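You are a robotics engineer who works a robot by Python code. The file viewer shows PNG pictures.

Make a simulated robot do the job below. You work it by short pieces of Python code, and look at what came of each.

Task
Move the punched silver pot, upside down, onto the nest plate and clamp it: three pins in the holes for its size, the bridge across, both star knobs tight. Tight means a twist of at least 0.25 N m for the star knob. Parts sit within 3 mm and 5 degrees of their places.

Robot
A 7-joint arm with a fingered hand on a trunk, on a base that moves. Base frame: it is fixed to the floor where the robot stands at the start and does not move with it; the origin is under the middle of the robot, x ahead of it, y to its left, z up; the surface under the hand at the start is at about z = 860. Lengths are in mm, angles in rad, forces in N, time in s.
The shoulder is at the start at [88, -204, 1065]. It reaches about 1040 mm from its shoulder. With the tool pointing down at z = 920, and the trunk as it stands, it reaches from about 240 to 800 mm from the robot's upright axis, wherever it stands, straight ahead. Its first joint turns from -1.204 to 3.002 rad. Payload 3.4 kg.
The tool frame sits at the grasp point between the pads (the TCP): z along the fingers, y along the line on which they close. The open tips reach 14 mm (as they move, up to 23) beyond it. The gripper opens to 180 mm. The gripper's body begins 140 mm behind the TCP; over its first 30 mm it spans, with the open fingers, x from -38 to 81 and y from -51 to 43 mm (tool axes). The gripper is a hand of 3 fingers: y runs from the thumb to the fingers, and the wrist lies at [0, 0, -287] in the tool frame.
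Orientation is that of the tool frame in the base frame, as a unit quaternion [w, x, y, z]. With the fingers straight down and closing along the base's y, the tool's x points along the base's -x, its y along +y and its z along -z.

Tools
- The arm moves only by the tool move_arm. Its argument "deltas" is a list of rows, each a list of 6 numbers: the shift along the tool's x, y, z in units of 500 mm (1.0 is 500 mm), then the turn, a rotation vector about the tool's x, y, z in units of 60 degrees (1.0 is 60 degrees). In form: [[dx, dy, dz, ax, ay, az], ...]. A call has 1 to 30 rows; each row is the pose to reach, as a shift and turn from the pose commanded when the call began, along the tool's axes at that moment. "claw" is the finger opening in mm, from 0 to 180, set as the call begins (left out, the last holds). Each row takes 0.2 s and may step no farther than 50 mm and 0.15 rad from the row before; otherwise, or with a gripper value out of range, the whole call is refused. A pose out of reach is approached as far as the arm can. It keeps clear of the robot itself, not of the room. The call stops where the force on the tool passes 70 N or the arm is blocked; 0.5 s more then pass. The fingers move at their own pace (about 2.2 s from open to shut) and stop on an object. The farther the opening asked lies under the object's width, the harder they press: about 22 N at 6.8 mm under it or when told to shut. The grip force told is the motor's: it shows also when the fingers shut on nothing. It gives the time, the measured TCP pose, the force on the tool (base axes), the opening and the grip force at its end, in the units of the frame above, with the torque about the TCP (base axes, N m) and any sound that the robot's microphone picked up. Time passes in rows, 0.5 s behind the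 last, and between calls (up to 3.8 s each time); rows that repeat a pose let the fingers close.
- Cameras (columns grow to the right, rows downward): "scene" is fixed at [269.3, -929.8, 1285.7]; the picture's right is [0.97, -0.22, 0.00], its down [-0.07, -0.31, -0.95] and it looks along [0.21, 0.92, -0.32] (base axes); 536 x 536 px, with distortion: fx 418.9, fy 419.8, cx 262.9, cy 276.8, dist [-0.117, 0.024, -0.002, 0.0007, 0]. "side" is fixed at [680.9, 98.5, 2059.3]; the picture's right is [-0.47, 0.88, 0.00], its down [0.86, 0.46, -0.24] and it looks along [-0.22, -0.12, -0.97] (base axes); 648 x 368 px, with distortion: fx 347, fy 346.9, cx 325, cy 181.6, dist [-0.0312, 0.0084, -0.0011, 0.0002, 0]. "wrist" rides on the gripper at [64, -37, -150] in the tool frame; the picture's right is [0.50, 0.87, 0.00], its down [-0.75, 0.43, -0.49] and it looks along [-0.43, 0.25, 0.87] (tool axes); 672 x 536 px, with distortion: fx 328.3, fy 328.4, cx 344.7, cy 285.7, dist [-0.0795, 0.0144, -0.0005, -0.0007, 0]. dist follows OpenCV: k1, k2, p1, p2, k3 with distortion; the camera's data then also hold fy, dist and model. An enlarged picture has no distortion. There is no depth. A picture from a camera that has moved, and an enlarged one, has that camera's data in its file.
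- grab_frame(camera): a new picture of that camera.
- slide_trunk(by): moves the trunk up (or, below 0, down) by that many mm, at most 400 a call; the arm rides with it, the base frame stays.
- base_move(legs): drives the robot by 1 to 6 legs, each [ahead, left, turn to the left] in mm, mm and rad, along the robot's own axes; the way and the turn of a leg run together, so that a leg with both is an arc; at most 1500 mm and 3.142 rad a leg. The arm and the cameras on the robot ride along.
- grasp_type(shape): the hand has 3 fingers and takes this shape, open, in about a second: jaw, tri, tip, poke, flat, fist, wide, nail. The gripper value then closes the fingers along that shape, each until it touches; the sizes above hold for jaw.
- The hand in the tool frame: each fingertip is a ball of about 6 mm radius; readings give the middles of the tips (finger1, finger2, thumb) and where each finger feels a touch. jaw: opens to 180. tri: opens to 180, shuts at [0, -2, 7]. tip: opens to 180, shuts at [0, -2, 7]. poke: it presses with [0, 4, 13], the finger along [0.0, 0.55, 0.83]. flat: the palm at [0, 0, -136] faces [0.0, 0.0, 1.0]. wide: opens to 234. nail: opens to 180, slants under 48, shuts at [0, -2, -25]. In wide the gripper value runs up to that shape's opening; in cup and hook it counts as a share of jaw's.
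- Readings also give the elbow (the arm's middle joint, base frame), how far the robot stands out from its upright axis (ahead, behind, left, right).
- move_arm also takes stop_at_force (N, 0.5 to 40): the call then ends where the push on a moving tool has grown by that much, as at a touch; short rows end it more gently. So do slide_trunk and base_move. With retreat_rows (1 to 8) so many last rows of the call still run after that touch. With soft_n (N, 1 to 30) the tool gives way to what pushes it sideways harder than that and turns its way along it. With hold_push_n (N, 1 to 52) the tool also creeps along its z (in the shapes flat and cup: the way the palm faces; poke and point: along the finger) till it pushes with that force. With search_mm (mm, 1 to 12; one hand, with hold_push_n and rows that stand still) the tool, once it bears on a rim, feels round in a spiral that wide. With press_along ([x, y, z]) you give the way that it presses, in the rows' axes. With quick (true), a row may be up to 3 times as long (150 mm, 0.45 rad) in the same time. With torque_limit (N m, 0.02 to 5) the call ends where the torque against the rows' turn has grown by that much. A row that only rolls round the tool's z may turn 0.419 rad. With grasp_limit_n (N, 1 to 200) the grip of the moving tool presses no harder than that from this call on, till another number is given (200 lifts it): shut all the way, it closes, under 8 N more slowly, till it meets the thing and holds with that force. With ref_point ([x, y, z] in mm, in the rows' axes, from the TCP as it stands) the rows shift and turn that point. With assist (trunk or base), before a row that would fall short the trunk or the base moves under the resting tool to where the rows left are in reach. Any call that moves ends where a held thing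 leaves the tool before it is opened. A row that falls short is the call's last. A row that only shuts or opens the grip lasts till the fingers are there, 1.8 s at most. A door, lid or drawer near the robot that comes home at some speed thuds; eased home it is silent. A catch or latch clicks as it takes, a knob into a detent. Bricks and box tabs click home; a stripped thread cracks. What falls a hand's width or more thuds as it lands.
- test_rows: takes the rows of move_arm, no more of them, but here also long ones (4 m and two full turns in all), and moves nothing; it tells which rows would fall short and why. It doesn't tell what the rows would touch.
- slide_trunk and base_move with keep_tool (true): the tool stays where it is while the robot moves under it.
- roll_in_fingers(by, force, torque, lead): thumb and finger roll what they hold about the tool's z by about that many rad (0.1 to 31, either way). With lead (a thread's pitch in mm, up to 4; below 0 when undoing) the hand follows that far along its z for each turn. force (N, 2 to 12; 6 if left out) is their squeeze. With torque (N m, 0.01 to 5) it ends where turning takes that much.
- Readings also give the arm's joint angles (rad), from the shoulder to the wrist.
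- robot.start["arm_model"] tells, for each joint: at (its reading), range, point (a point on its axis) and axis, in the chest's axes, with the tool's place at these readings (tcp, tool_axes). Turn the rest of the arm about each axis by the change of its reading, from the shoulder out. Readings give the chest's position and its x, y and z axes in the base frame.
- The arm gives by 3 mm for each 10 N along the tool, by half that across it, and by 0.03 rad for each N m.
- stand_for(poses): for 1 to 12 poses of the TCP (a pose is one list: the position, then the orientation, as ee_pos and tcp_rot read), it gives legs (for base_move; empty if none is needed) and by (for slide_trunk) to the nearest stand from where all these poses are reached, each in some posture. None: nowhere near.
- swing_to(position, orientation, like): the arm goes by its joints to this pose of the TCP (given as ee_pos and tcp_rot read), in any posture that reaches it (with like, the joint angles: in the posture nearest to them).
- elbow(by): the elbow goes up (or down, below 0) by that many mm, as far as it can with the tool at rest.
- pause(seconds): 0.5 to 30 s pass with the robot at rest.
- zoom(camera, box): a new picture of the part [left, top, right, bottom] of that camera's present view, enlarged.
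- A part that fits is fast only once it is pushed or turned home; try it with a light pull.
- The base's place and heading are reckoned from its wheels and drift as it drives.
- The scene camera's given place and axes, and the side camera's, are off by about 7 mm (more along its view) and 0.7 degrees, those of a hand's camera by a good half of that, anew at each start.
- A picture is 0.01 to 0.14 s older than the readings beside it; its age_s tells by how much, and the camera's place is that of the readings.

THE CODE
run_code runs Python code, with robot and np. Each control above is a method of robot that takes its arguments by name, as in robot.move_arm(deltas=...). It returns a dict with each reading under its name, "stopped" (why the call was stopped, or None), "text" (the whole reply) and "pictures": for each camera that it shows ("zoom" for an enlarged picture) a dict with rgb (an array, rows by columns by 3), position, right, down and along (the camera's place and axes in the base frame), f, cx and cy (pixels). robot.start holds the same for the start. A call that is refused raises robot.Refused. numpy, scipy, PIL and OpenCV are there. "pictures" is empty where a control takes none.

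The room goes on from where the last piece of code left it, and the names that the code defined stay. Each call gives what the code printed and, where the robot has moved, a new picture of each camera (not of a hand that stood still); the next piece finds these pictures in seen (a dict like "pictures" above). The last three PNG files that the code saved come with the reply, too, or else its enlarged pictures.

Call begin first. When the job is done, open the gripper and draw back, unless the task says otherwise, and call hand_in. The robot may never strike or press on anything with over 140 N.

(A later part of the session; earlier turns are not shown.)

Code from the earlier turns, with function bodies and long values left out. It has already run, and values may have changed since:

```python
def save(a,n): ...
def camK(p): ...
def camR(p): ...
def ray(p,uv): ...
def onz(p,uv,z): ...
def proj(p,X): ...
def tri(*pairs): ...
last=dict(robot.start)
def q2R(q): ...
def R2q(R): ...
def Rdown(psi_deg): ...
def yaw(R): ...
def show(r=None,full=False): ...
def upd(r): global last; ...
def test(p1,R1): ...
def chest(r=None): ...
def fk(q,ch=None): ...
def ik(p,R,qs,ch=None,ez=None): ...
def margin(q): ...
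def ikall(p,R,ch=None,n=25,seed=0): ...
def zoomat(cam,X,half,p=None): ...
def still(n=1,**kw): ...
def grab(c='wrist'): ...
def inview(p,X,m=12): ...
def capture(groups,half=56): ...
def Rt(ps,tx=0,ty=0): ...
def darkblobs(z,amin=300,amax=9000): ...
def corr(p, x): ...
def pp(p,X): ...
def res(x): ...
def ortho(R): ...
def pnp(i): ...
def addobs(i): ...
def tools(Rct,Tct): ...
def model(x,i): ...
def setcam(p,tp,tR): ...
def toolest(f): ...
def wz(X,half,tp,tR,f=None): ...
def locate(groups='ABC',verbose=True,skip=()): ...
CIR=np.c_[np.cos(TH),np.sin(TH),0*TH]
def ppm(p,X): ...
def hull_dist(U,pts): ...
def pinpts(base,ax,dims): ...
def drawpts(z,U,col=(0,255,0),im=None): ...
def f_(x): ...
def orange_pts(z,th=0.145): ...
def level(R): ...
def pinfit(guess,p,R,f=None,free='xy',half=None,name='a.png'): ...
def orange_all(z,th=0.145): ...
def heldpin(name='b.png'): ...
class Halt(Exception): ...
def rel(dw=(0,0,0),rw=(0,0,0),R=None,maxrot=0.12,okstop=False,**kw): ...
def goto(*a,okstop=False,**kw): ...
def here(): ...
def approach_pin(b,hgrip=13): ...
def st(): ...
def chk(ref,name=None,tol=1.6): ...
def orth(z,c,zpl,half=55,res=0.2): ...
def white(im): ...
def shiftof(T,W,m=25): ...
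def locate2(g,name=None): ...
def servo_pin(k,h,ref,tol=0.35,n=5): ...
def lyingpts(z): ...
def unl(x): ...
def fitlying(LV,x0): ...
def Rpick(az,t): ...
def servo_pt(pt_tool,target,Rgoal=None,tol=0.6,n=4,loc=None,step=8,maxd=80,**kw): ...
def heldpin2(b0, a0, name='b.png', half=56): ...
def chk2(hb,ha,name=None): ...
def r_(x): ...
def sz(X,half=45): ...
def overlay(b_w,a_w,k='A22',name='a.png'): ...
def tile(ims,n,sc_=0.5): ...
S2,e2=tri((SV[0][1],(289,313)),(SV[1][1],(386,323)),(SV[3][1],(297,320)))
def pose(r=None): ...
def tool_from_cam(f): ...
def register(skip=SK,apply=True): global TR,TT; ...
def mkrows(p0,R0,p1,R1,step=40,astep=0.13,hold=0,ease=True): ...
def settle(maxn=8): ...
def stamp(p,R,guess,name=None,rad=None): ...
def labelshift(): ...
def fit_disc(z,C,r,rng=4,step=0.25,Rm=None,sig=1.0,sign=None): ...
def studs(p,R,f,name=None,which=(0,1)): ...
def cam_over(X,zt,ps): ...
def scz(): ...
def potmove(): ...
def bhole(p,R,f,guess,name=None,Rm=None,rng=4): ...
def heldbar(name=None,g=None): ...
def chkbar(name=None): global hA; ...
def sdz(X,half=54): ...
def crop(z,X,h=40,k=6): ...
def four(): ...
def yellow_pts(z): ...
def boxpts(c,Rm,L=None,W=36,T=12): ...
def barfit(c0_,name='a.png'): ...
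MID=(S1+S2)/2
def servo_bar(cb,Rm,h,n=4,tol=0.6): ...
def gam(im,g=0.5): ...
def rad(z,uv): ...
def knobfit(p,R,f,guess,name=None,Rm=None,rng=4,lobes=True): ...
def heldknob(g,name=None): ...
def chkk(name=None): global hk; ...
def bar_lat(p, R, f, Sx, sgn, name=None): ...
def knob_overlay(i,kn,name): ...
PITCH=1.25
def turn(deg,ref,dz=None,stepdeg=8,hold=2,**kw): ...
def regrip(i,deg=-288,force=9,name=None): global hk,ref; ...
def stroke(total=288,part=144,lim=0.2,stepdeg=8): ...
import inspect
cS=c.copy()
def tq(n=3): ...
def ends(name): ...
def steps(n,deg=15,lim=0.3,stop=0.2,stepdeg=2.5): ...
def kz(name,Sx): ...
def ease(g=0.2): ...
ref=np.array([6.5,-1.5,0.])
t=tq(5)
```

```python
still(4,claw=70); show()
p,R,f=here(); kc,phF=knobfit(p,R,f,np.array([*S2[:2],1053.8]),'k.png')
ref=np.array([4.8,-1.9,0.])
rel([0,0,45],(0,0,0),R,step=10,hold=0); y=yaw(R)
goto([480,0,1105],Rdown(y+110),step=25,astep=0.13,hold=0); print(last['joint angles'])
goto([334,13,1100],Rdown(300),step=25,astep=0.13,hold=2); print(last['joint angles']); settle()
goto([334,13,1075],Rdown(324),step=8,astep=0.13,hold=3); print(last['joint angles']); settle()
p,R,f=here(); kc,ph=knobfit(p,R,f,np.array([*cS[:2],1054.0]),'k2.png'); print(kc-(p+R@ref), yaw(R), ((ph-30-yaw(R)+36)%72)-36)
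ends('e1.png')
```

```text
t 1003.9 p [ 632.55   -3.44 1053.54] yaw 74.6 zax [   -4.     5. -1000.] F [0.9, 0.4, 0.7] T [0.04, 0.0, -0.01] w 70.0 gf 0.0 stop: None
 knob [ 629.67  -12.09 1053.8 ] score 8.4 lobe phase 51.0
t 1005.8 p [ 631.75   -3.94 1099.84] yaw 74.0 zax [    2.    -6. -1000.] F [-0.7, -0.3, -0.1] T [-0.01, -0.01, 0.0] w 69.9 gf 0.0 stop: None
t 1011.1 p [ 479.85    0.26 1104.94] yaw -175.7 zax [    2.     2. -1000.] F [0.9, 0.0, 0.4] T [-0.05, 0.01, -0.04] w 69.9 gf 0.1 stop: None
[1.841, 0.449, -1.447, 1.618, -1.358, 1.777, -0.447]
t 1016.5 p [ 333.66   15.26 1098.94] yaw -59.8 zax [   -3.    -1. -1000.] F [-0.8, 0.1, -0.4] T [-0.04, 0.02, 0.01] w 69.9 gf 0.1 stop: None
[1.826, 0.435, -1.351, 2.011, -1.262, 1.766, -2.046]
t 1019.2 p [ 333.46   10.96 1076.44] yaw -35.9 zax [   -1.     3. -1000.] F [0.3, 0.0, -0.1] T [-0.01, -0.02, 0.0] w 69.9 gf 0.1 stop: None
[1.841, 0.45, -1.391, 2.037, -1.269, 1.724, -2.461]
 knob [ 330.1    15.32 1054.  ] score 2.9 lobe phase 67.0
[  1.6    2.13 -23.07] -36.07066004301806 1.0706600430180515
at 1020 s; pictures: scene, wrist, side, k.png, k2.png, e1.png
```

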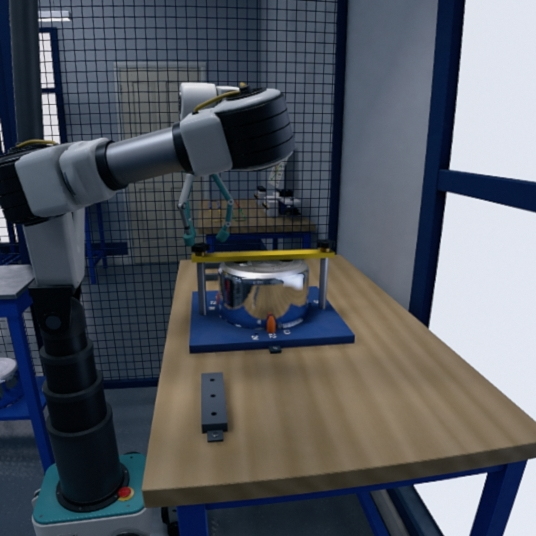

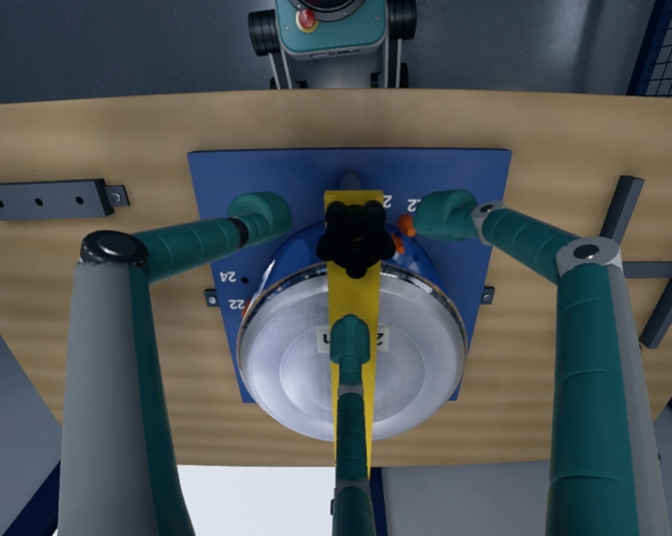

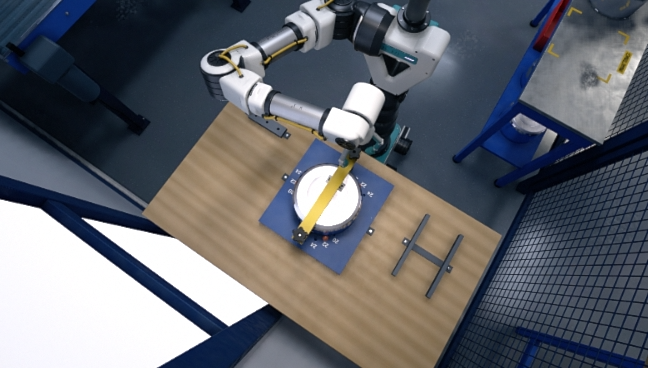

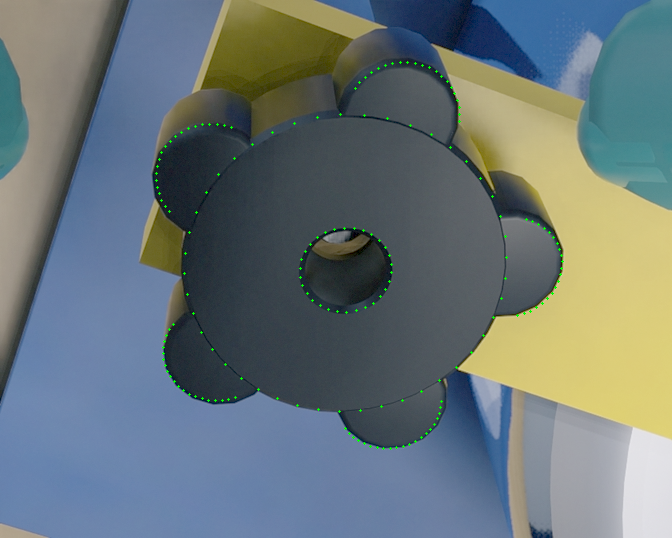

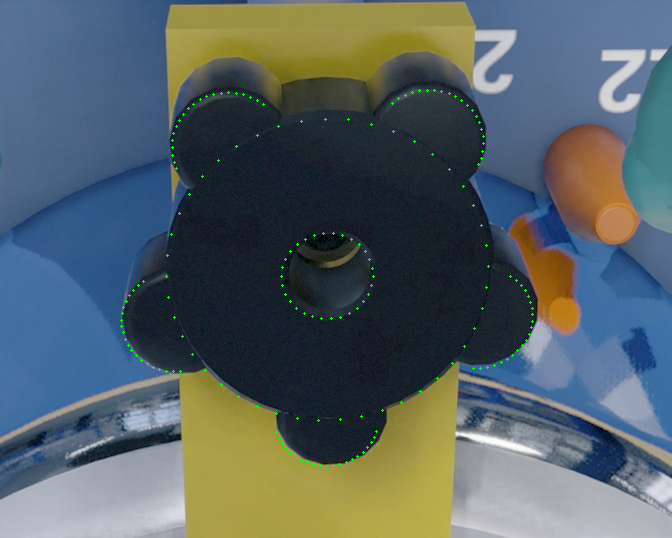

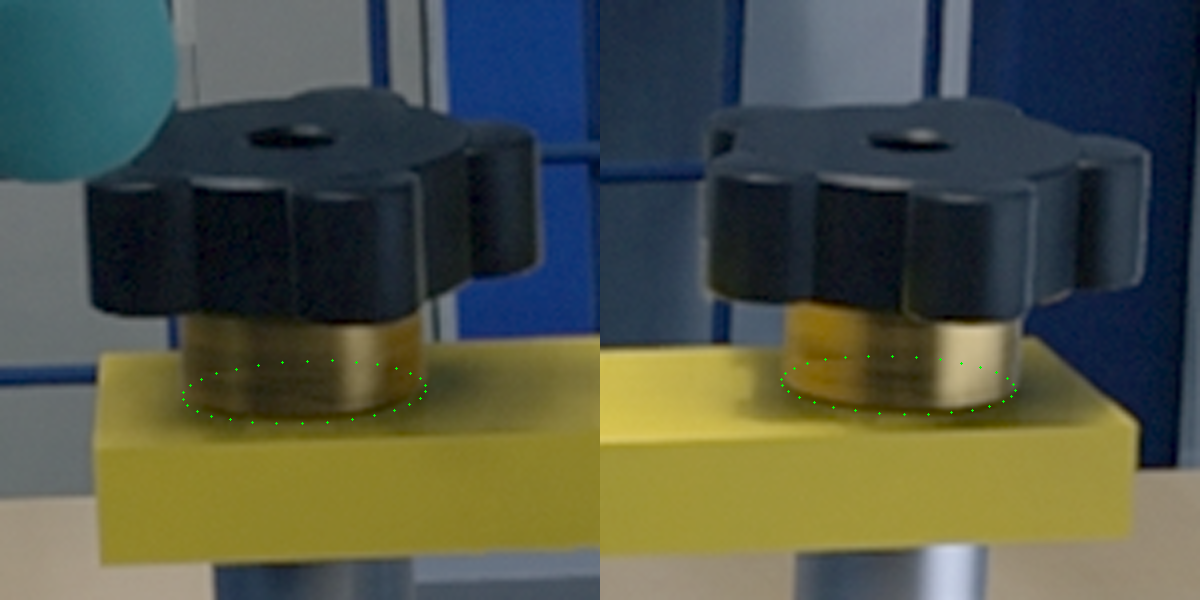

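```python
ref=np.array([6.5,-1.5,0.])
dps=((ph-30-16-yaw(R)+36)%72)-36; print(dps)
Rn=Rdown(yaw(R)+dps); e=(kc-Rn@ref)-p
rel([e[0],e[1],e[2]+8],level(R)*0.7+[0,0,np.radians(dps)],R,step=5,hold=2,maxrot=0.4); settle()
p,R,f=here(); kc,ph=knobfit(p,R,f,np.array([*cS[:2],1054.0])); e=kc-(p+R@ref); print(e)
rel(e,level(R)*0.7,R,step=3,hold=3); settle()
still(1,claw=48); still(8,claw=0,grasp_limit_n=22); show(); st(); ease(0.25)
kz('a.png',cS)
steps(10,deg=10,stepdeg=2,stop=0.33,lim=0.3)
kz('b.png',cS)
```

```text
-14.929339956981948
t 1021.7 p [ 336.76    9.95 1062.94] yaw -51.0 zax [   -0.     4. -1000.] F [-0.1, -0.6, -0.6] T [-0.02, 0.0, -0.01] w 69.9 gf 0.1 stop: None
 knob [ 330.79   16.59 1054.  ] score 2.7 lobe phase 69.5
[-0.58  1.47 -8.46]
t 1024.2 p [ 335.86   12.35 1053.74] yaw -51.0 zax [   -0.     4. -1000.] F [0.9, -0.1, -0.3] T [0.01, -0.02, 0.02] w 69.9 gf 0.0 stop: None
t 1028.8 p [ 334.96   11.36 1051.64] yaw -50.7 zax [    2.     4. -1000.] F [0.0, -3.9, -0.2] T [0.01, -0.01, 0.11] w 36.5 gf 22.2 stop: None
36.5 22.2 [[22.8, 11.8, 6.5], [-13.8, 4.0, 4.6], [0.0, -20.8, 5.0]] [[19.3, 12.0, 7.1], [-11.2, 3.7, 4.5], [0.7, -17.9, 5.9]]
 ease [-0.52 -3.6   0.42] -> [-0.72, -3.25, -0.14] tq 0.092
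9.7 tq 0.186 F [-0.2, -2.8, 0.3] w 36.5 gf 21.9 [[23.9, 12.3, 7.1], [-13.3, 4.6, 4.6], [0.0, -20.8, 5.0]] q7 -2.037 None []
19.7 tq 0.237 F [-0.4, -2.5, -0.7] w 36.5 gf 21.8 [[22.4, 11.3, 7.1], [-14.1, 5.1, 4.6], [0.3, -19.5, 5.3]] q7 -1.864 None []
29.8 tq 0.242 F [-3.5, 0.3, -0.5] w 36.4 gf 21.4 [[24.2, 11.9, 6.7], [-12.9, 5.3, 4.0], [0.3, -19.5, 5.3]] q7 -1.693 None []
39.7 tq 0.335 F [-1.2, 0.2, -2.4] w 35.7 gf 22.7 [[23.3, 13.0, 7.4], [-14.8, 5.2, 4.9], [0.3, -19.5, 5.3]] q7 -1.518 None []
at 1040 s; pictures: scene, wrist, side, a.png, b.png
```

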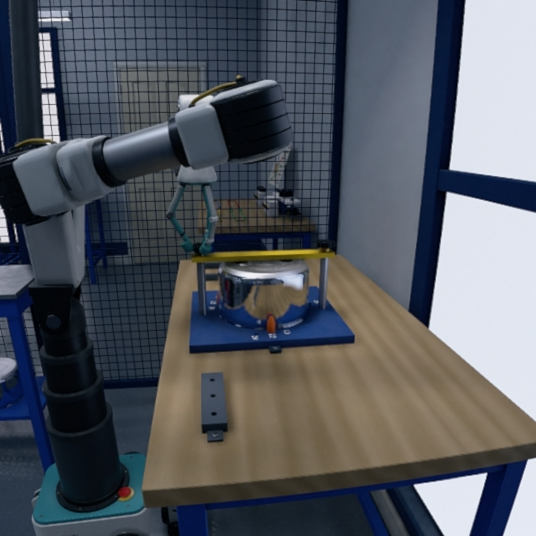

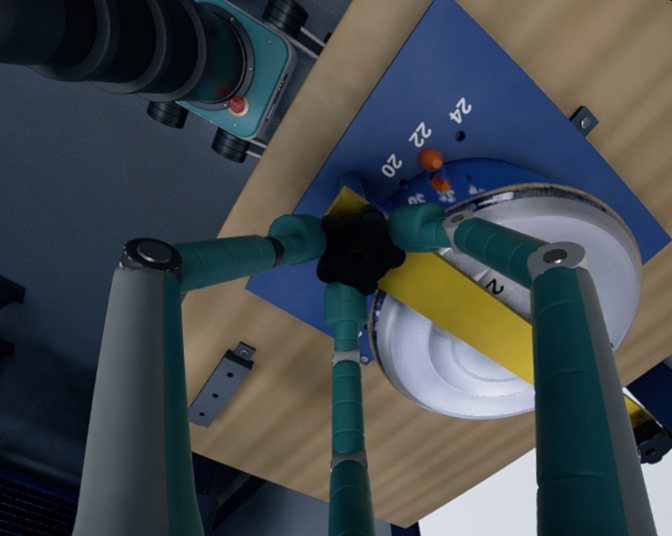

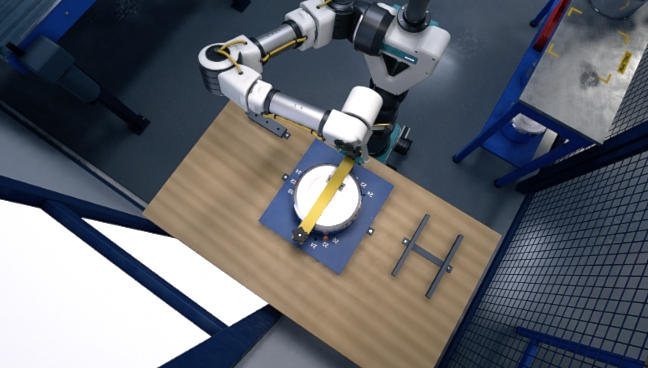

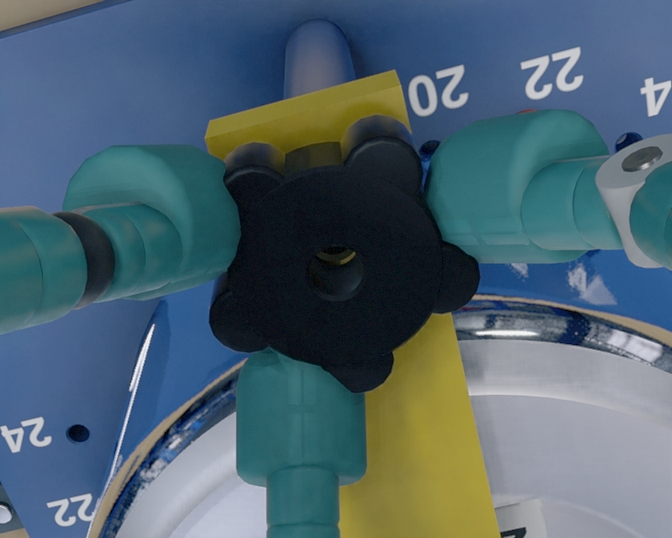

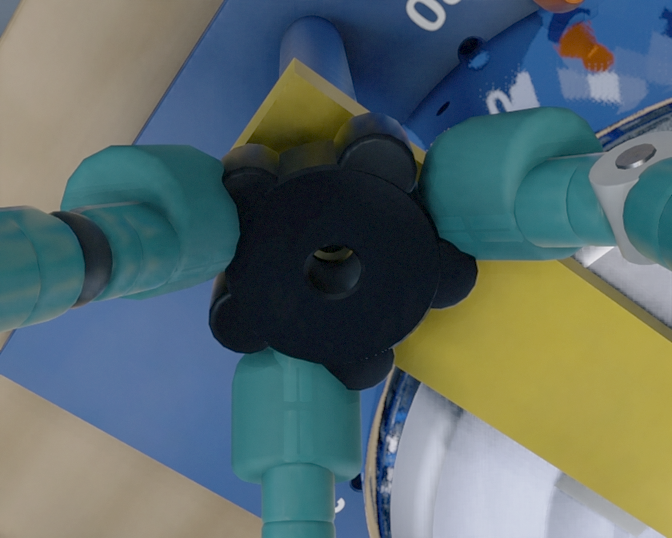

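```python
steps(8,deg=6,stepdeg=1.5,stop=0.44,lim=0.3); print('tq',tq(4), last['torque'])
kz('b.png',cS)
```

```text
5.7 tq 0.485 F [-3.9, -1.6, -2.4] w 35.3 gf 22.0 [[23.8, 11.9, 7.0], [-13.0, 5.1, 5.0], [0.3, -19.5, 5.3]] q7 -1.422 None []
tq 0.4171376444164518 [0.02, 0.03, 0.4]
at 1043 s; pictures: scene, wrist, side, b.png
```

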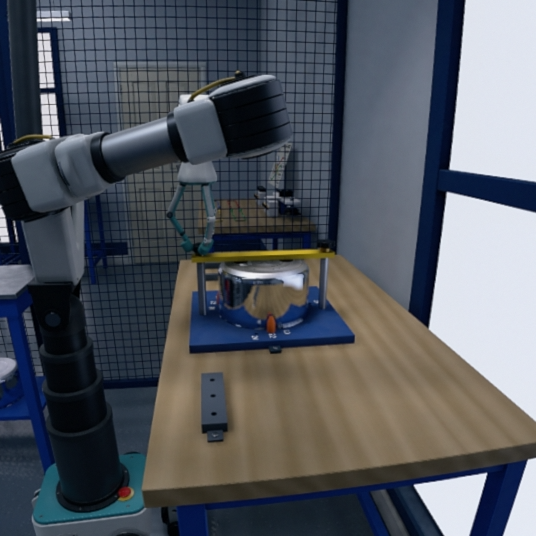

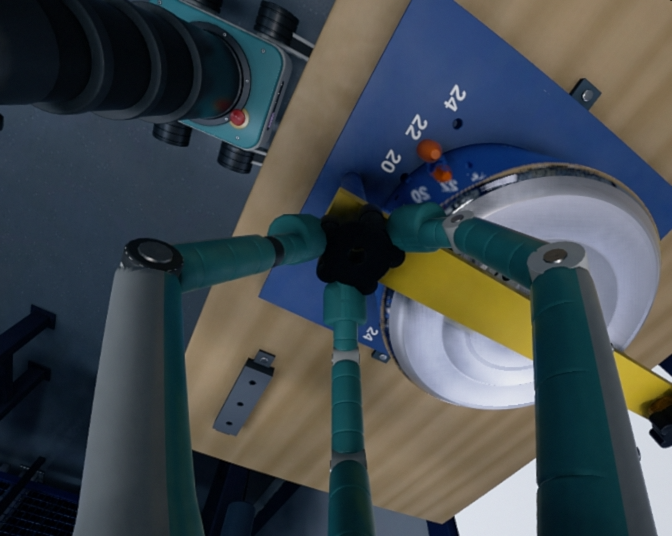

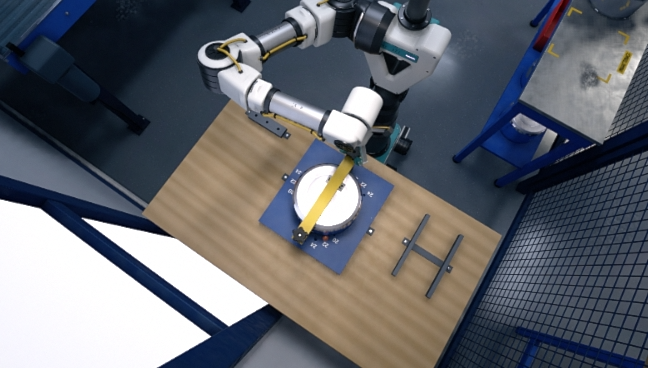

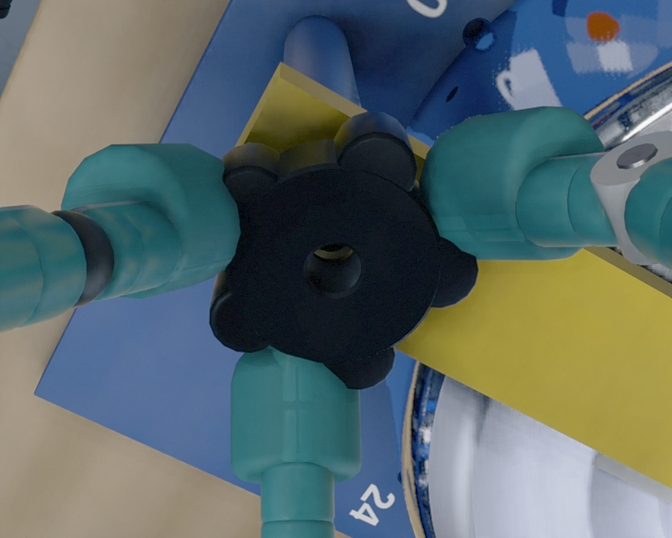

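```python
steps(3,deg=4,stepdeg=1.0,stop=0.5,lim=0.3); print('tq',tq(4), last['torque'])
kz('b.png',cS)
```

```text
4.2 tq 0.412 F [-2.9, -1.3, -3.3] w 35.5 gf 22.2 [[23.0, 11.7, 7.5], [-13.7, 4.1, 5.0], [0.3, -19.5, 5.3]] q7 -1.347 None []
7.8 tq 0.444 F [-1.9, 0.3, -3.4] w 35.5 gf 22.1 [[23.5, 11.7, 7.5], [-14.3, 5.4, 5.6], [0.3, -19.5, 5.3]] q7 -1.285 None []
12.1 tq 0.500 F [-2.3, 2.4, -3.8] w 35.5 gf 21.6 [[23.5, 11.7, 7.5], [-13.0, 4.3, 5.7], [0.3, -19.5, 5.3]] q7 -1.211 None []
tq 0.4472016916036459 [0.05, -0.01, 0.42]
at 1049 s; pictures: scene, wrist, side, b.png
```

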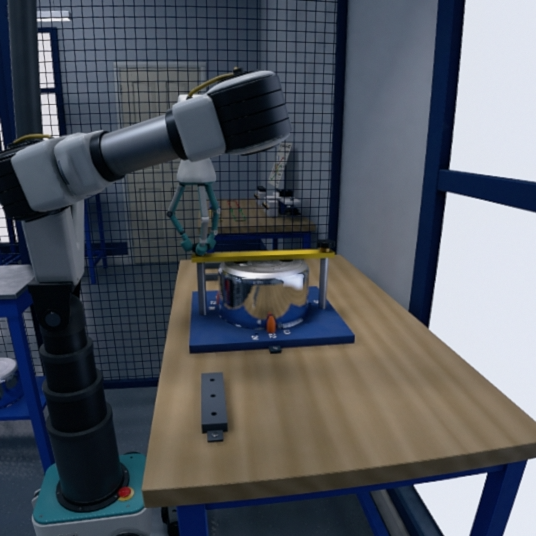

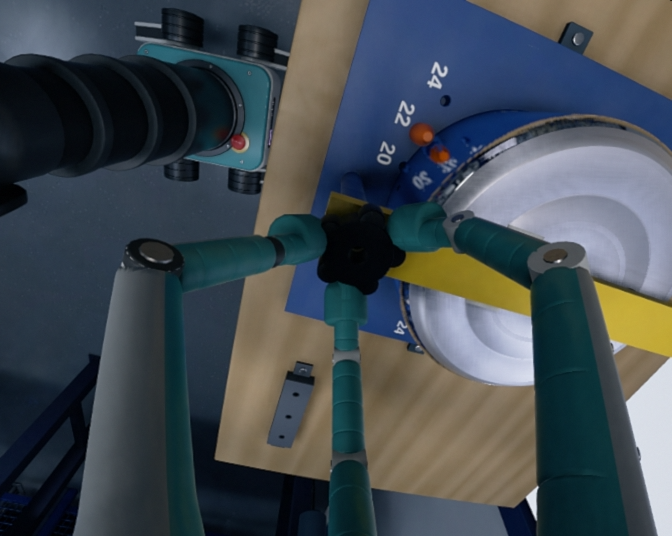

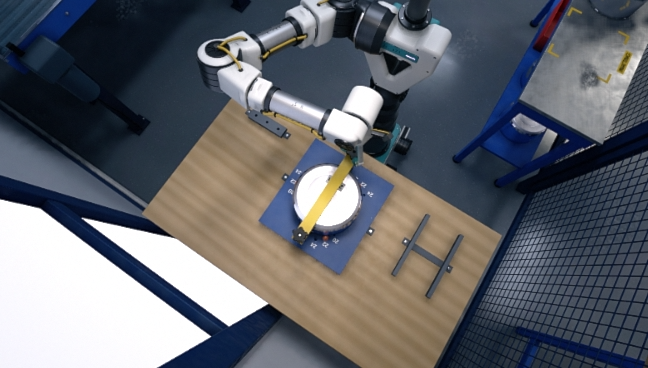

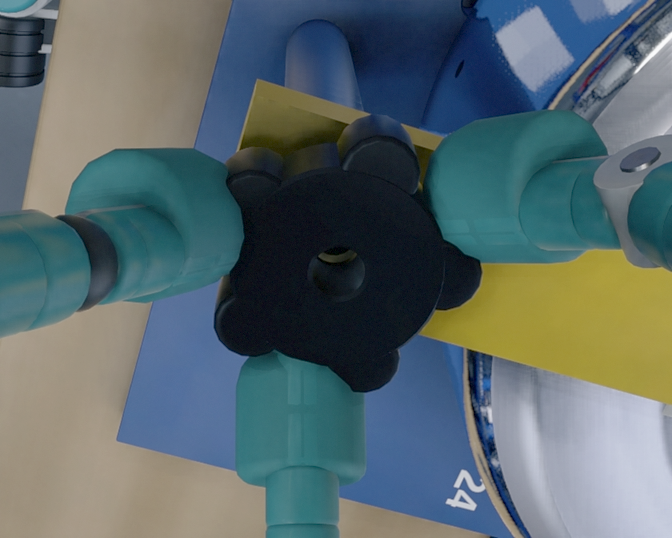

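```python
still(4,claw=70); show()
p,R,f=here(); kc,phN=knobfit(p,R,f,np.array([*cS[:2],1053.8]))
rel([0,0,48],(0,0,0),R,step=10,hold=0)
Rn=Rdown(221); P=np.array([628.8,-11,1053.8])-Rn@ref
goto(P+[0,0,48],Rn,step=25,astep=0.12,hold=2); settle()
goto(P+[0,0,20],Rn,step=8,astep=0.12,hold=3); settle()
p,R,f=here(); kc,ph=knobfit(p,R,f,np.array([*S2[:2],1053.8]),'k.png'); dps=((ph-30-16-yaw(R)+36)%72)-36; e=kc-(p+R@ref); print(dps,e)
assert abs(dps)<8 and np.linalg.norm(e[:2])<6
rel(e+[0,0,0.5],level(R)*0.7+[0,0,np.radians(dps)],R,step=4,hold=3,maxrot=0.2); settle()
still(1,claw=48); still(8,claw=0,grasp_limit_n=22); show(); st(); ease(0.25)
kz('a.png',S2)
steps(8,deg=4,stepdeg=1,stop=0.43,lim=0.4); print('tq',tq(4))
kz('b.png',S2)
```

```text
t 1052.4 p [ 328.35    7.66 1052.24] yaw -109.2 zax [    2.    -3. -1000.] F [-0.3, 0.3, -0.5] T [0.01, 0.0, -0.02] w 71.0 gf 0.0 stop: None
 knob [ 331.44   15.75 1053.8 ] score 3.0 lobe phase 7.5
t 1054.4 p [ 329.65    8.36 1101.54] yaw -109.3 zax [    2.    -6. -1000.] F [0.4, -0.2, 0.8] T [-0.02, 0.0, 0.0] w 71.0 gf 0.0 stop: None
t 1058.6 p [ 625.14  -14.63 1101.14] yaw -138.5 zax [   -0.     6. -1000.] F [0.3, 0.2, 0.6] T [-0.02, 0.04, -0.01] w 71.0 gf 0.1 stop: None
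t 1061.3 p [ 625.04  -16.13 1075.04] yaw -139.1 zax [   -4.    -1. -1000.] F [-0.6, -0.2, 0.8] T [-0.01, -0.01, -0.01] w 71.0 gf 0.1 stop: None
 knob [ 629.99  -10.72 1053.8 ] score 7.7 lobe phase 52.0
1.0611267082210531 [  1.35  -0.43 -21.12]
t 1064.4 p [ 624.94  -18.53 1053.84] yaw -138.1 zax [    1.    -2. -1000.] F [0.7, -0.6, 0.0] T [0.0, -0.01, -0.03] w 71.0 gf 0.0 stop: None
t 1069.0 p [ 625.04  -18.73 1053.84] yaw -137.9 zax [    1.    -4. -1000.] F [-2.0, -0.1, -0.1] T [-0.01, -0.05, 0.19] w 36.8 gf 22.5 stop: None
36.8 22.5 [[24.3, 13.6, 7.0], [-11.8, 3.6, 4.1], [-0.6, -20.8, 4.6]] [[21.2, 12.3, 7.6], [-9.3, 3.7, 5.8], [2.3, -18.6, 5.8]]
 ease [-2.61 -0.61  0.01] -> [-3.14, -0.77, 0.37] tq 0.181
3.7 tq 0.377 F [-2.9, -0.7, 0.0] w 36.9 gf 22.2 [[26.1, 12.9, 7.0], [-11.0, 4.8, 5.2], [-0.6, -20.8, 4.6]] q7 -1.435 None []
7.2 tq 0.609 F [-3.2, -0.7, -0.4] w 36.5 gf 21.9 [[27.4, 12.9, 7.0], [-10.9, 4.0, 5.3], [-0.6, -20.6, 5.6]] q7 -1.374 None []
tq 0.5345278087737124
at 1076 s; pictures: scene, wrist, side, k.png, a.png, b.png
```

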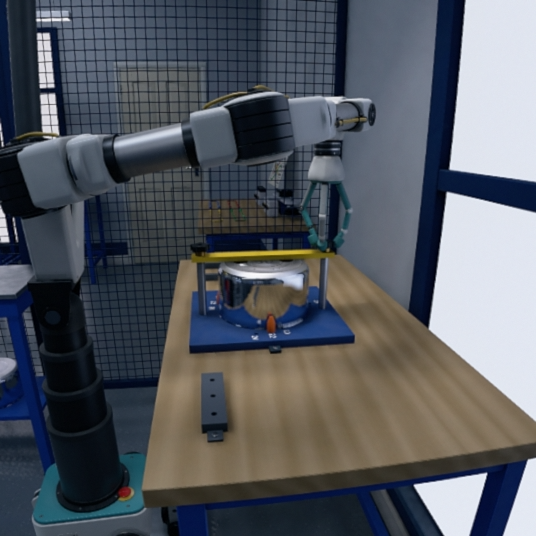

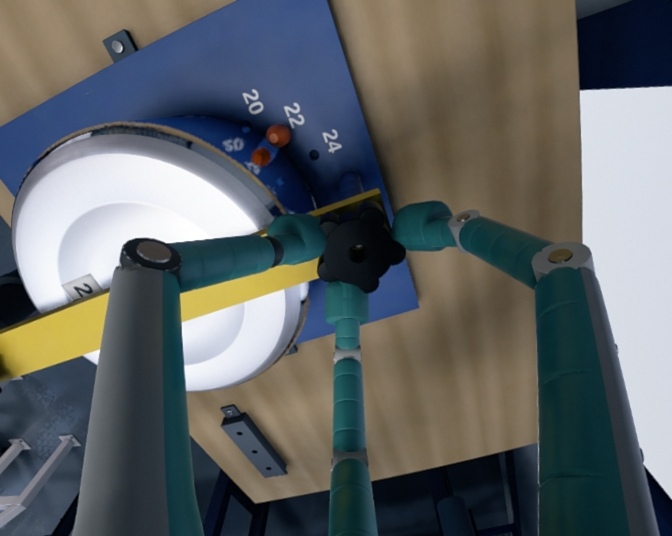

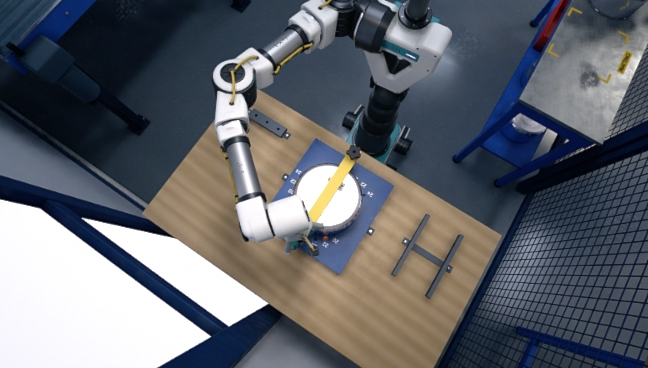

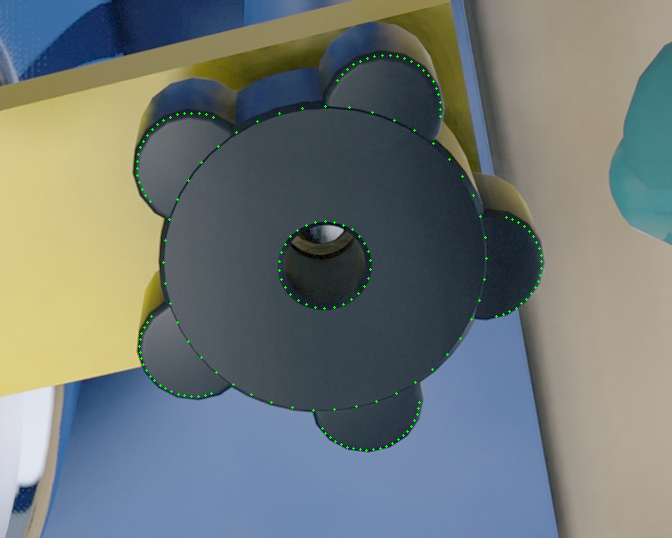

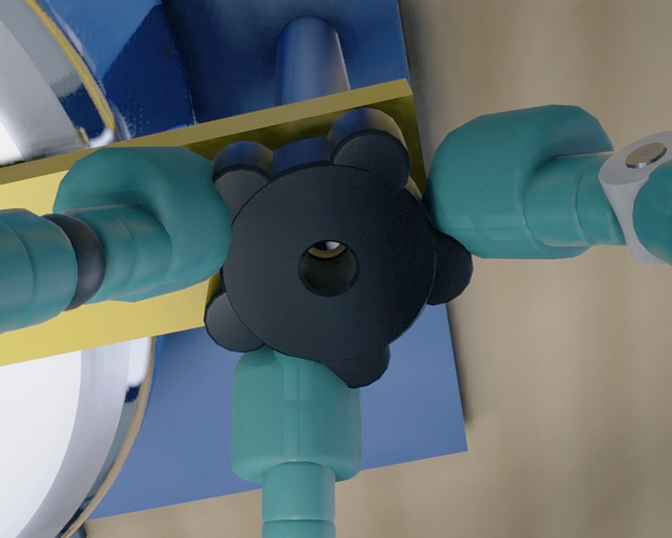

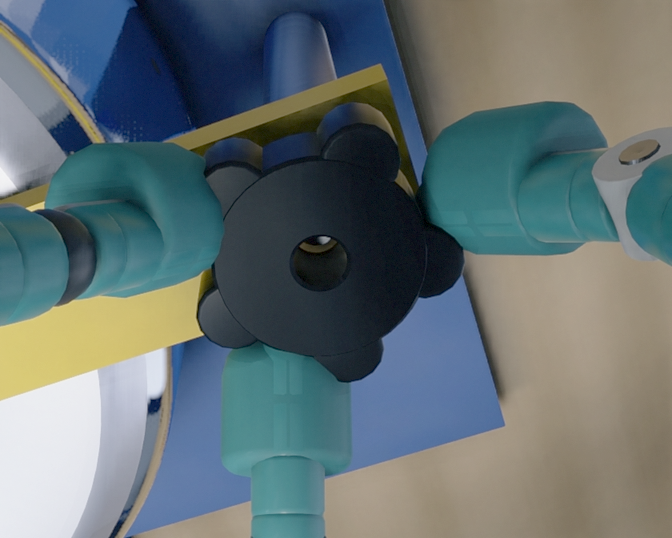

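```python
still(4,claw=70); show()
p,R,f=here(); kc,ph=knobfit(p,R,f,np.array([*S2[:2],1053.8]))
rel([0,0,55],(0,0,0),R,step=10,hold=0)
goto([480,-60,1150],Rdown(240),step=25,astep=0.12,hold=2,claw=150); settle()
ends('e1.png')
z=robot.zoom(camera='scene',box=[175,215,365,365])['pictures']['zoom']; save(gam(z['rgb'],0.7),'z1.png')
z=robot.zoom(camera='side',box=[250,130,410,285])['pictures']['zoom']; save(z['rgb'],'z2.png')
```

```text
t 1078.6 p [ 624.54  -17.03 1053.14] yaw -146.1 zax [    4.    -1. -1000.] F [-0.3, -0.1, 0.5] T [0.05, -0.02, -0.01] w 70.0 gf 0.2 stop: None
 knob [ 629.96   -9.97 1053.8 ] score 6.6 lobe phase 46.0
t 1080.8 p [ 624.64  -15.83 1108.04] yaw -146.1 zax [    4.    -1. -1000.] F [0.7, 0.3, 0.4] T [0.03, 0.01, -0.04] w 70.0 gf 0.0 stop: None
t 1083.5 p [ 478.41  -59.64 1150.54] yaw -120.4 zax [   -1.    -3. -1000.] F [-0.6, 0.8, 0.1] T [-0.06, 0.0, -0.01] w 150.6 gf 0.1 stop: None
at 1085 s; pictures: scene, wrist, side, e1.png, z1.png, z2.png
```

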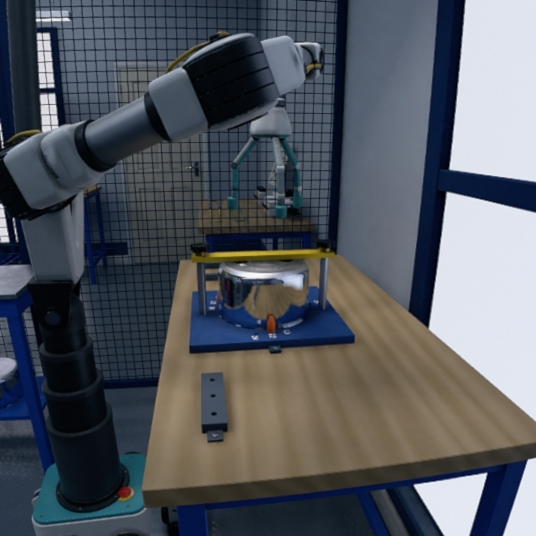

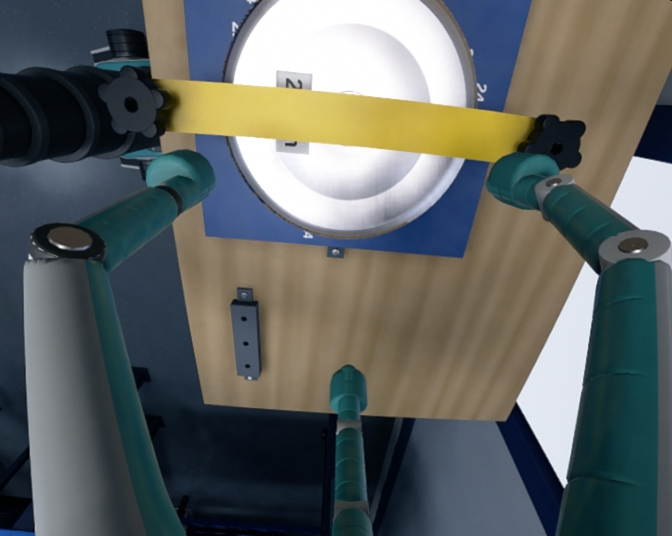

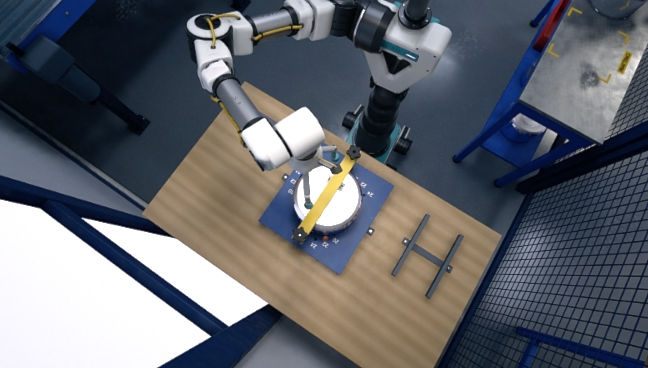

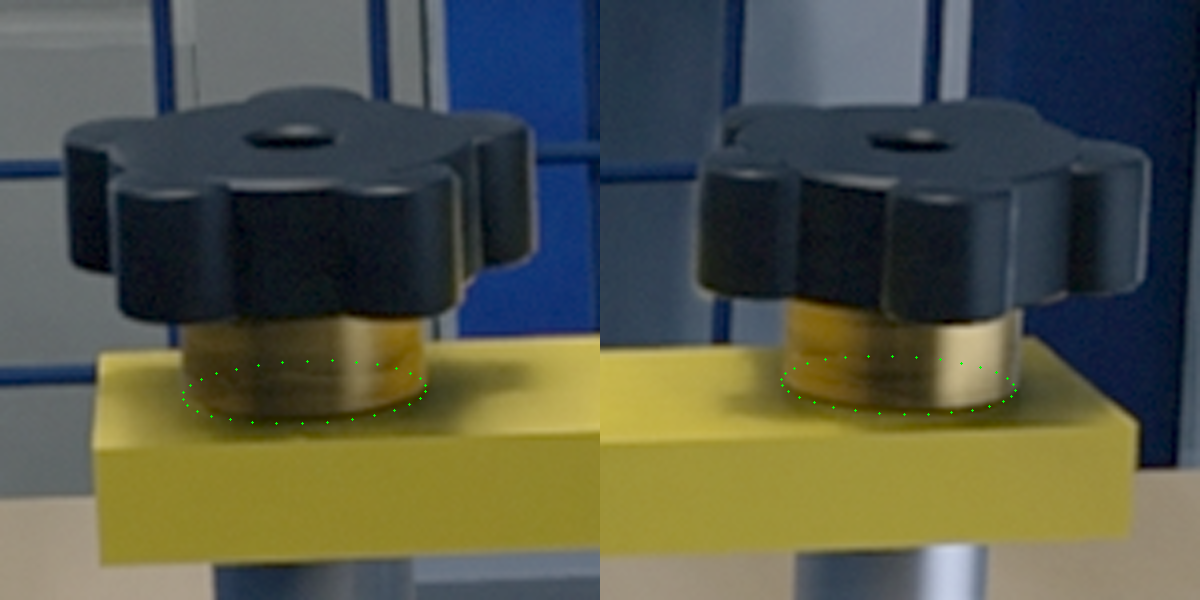

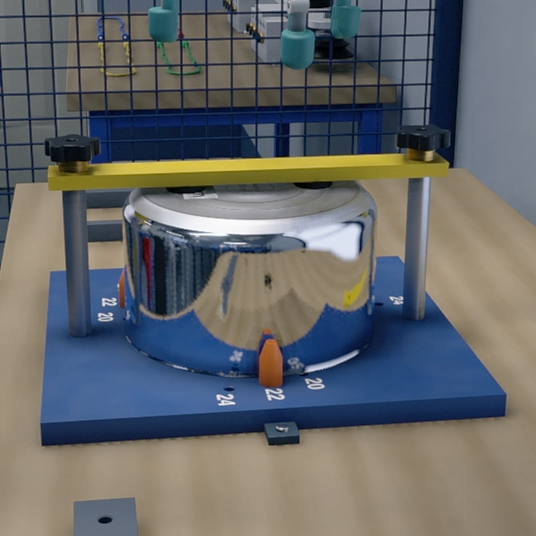

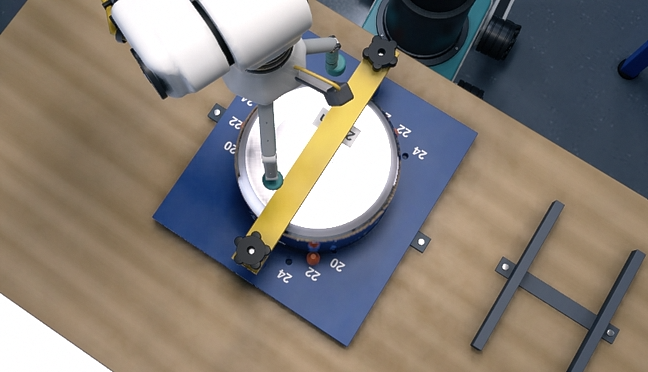

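```python
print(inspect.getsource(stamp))
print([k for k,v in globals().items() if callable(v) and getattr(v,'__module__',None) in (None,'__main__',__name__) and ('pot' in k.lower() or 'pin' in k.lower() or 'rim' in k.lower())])
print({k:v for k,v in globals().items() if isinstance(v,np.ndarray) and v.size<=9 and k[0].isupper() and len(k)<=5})
goto([470,-20,1230],Rdown(240),step=20,astep=0.12,hold=2,claw=180); settle()
p,R,f=here(); z=wz(np.array([*MID[:2],1009.]),215,p,R,f)
U=np.vstack([ppm(z,CIR*r_+[MID[0],MID[1],h]) for r_,h in ((111,985),(95,1009))])
save(drawpts(z,U),'z1.png')
```

```text
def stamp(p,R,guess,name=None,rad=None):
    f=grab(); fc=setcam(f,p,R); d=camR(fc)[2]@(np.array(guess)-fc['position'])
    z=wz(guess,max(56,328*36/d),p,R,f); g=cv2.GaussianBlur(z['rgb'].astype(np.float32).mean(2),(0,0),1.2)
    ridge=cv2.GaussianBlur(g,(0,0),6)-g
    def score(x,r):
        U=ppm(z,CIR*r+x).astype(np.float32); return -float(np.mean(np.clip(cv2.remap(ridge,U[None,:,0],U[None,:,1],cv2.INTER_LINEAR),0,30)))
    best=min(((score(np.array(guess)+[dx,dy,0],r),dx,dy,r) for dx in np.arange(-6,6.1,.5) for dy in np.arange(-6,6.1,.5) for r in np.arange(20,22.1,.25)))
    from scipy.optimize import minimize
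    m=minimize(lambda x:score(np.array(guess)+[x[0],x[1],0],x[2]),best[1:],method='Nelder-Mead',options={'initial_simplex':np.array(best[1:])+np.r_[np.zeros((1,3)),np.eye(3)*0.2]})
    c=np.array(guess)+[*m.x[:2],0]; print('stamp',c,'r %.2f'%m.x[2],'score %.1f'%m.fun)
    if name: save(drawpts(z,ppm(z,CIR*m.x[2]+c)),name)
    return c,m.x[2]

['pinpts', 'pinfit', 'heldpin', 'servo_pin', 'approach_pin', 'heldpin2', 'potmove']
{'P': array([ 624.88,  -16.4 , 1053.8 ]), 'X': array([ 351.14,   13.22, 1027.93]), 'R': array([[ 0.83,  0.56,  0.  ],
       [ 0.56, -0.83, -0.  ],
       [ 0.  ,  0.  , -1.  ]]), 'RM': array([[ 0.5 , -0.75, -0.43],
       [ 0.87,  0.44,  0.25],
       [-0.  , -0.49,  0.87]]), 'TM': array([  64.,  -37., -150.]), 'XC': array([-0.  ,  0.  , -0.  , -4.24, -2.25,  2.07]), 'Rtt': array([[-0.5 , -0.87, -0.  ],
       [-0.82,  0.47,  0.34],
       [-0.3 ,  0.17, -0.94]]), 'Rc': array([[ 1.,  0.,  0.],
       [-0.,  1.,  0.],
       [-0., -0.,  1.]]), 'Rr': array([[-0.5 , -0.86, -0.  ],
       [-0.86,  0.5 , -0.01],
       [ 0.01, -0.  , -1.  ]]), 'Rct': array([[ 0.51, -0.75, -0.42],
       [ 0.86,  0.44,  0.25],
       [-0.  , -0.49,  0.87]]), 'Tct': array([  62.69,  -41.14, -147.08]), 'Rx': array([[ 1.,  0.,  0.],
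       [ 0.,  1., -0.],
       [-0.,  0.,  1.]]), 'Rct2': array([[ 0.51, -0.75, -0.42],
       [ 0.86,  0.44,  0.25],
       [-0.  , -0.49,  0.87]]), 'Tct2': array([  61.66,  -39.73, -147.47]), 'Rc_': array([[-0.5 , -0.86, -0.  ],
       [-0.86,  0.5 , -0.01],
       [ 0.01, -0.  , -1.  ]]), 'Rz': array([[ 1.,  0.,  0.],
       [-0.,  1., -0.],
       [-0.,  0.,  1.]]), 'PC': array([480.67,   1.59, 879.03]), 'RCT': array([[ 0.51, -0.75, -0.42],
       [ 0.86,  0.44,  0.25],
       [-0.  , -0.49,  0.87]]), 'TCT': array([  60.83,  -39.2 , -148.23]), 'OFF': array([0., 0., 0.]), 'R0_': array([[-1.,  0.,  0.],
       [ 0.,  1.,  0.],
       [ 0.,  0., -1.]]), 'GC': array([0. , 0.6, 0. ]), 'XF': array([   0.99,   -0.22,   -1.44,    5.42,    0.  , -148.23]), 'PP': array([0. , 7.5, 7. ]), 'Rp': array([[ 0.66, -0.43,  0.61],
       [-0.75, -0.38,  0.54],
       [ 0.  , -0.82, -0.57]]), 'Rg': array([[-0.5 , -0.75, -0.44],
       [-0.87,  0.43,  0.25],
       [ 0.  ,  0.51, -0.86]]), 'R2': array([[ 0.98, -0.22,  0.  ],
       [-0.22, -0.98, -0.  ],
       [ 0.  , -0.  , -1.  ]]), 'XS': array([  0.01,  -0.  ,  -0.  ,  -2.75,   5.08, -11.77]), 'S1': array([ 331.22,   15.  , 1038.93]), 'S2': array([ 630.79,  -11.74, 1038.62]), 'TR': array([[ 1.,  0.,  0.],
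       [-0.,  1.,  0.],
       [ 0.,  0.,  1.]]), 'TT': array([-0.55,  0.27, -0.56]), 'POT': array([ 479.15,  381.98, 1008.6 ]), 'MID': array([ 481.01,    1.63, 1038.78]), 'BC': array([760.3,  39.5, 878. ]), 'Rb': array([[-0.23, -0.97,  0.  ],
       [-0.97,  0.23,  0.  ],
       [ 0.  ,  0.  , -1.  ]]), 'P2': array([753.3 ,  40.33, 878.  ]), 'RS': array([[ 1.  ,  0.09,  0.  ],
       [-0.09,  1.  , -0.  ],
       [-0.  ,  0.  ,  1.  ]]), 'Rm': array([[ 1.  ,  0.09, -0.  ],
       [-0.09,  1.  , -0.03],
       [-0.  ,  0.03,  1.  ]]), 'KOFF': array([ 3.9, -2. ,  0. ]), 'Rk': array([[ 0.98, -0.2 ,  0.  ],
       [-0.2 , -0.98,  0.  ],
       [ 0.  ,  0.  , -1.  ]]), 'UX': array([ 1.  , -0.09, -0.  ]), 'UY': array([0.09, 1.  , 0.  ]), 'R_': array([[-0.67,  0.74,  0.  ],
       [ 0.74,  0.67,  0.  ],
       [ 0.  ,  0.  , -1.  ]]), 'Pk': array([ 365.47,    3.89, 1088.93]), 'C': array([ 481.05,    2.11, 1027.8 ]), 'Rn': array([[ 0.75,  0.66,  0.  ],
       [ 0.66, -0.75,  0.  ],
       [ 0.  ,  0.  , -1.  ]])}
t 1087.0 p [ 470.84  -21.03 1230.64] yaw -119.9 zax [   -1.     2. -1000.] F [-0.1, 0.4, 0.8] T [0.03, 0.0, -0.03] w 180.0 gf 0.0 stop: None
at 1088 s; pictures: scene, wrist, side, z1.png
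```

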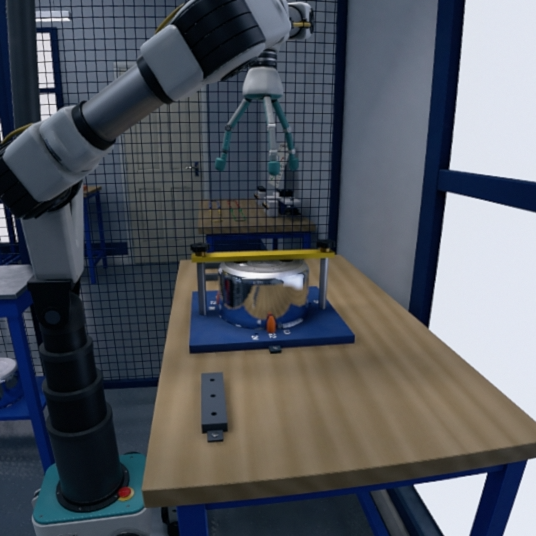

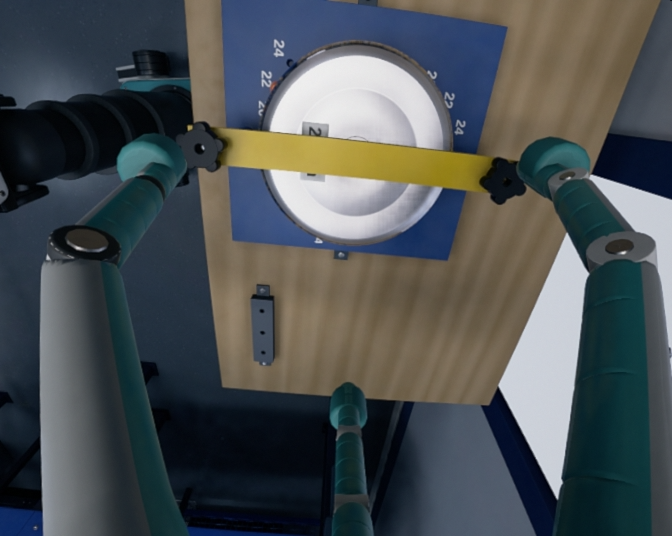

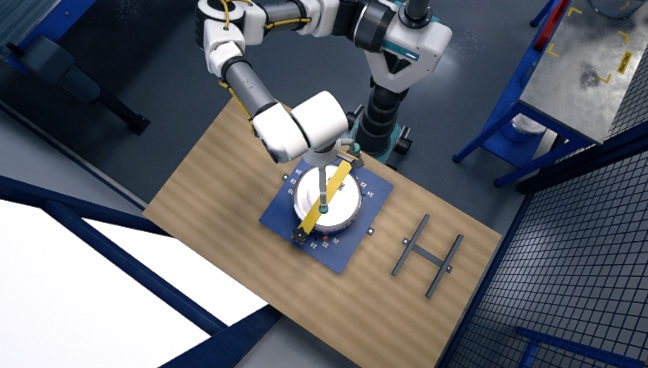

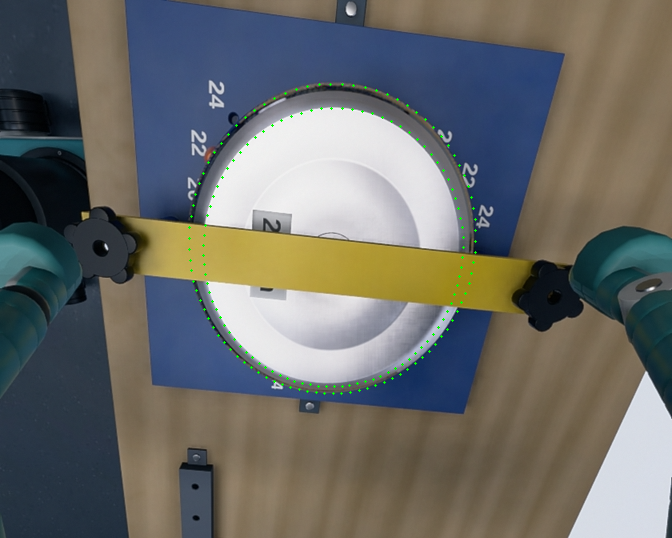

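```python
goto([430,-330,1200],Rdown(200),step=25,astep=0.12,hold=2); r=upd(robot.pause(seconds=3)); show()
z=robot.zoom(camera='scene',box=[175,215,365,365])['pictures']['zoom']; save(gam(z['rgb'],0.7),'z1.png')
z=robot.zoom(camera='side',box=[250,130,410,285])['pictures']['zoom']; save(z['rgb'],'z2.png')
ends('e1.png')
```

```text
t 1092.6 p [ 431.44 -330.51 1201.04] yaw -159.9 zax [    1.     4. -1000.] F [0.6, 0.7, 0.6] T [0.0, -0.01, -0.01] w 180.0 gf 0.2 stop: None
t 1095.6 p [ 431.44 -330.51 1201.04] yaw -159.9 zax [    2.     2. -1000.] F [0.8, -0.3, 0.0] T [0.02, -0.02, -0.01] w 180.0 gf 0.0 stop: None
at 1096 s; pictures: scene, wrist, side, z1.png, z2.png, e1.png
```

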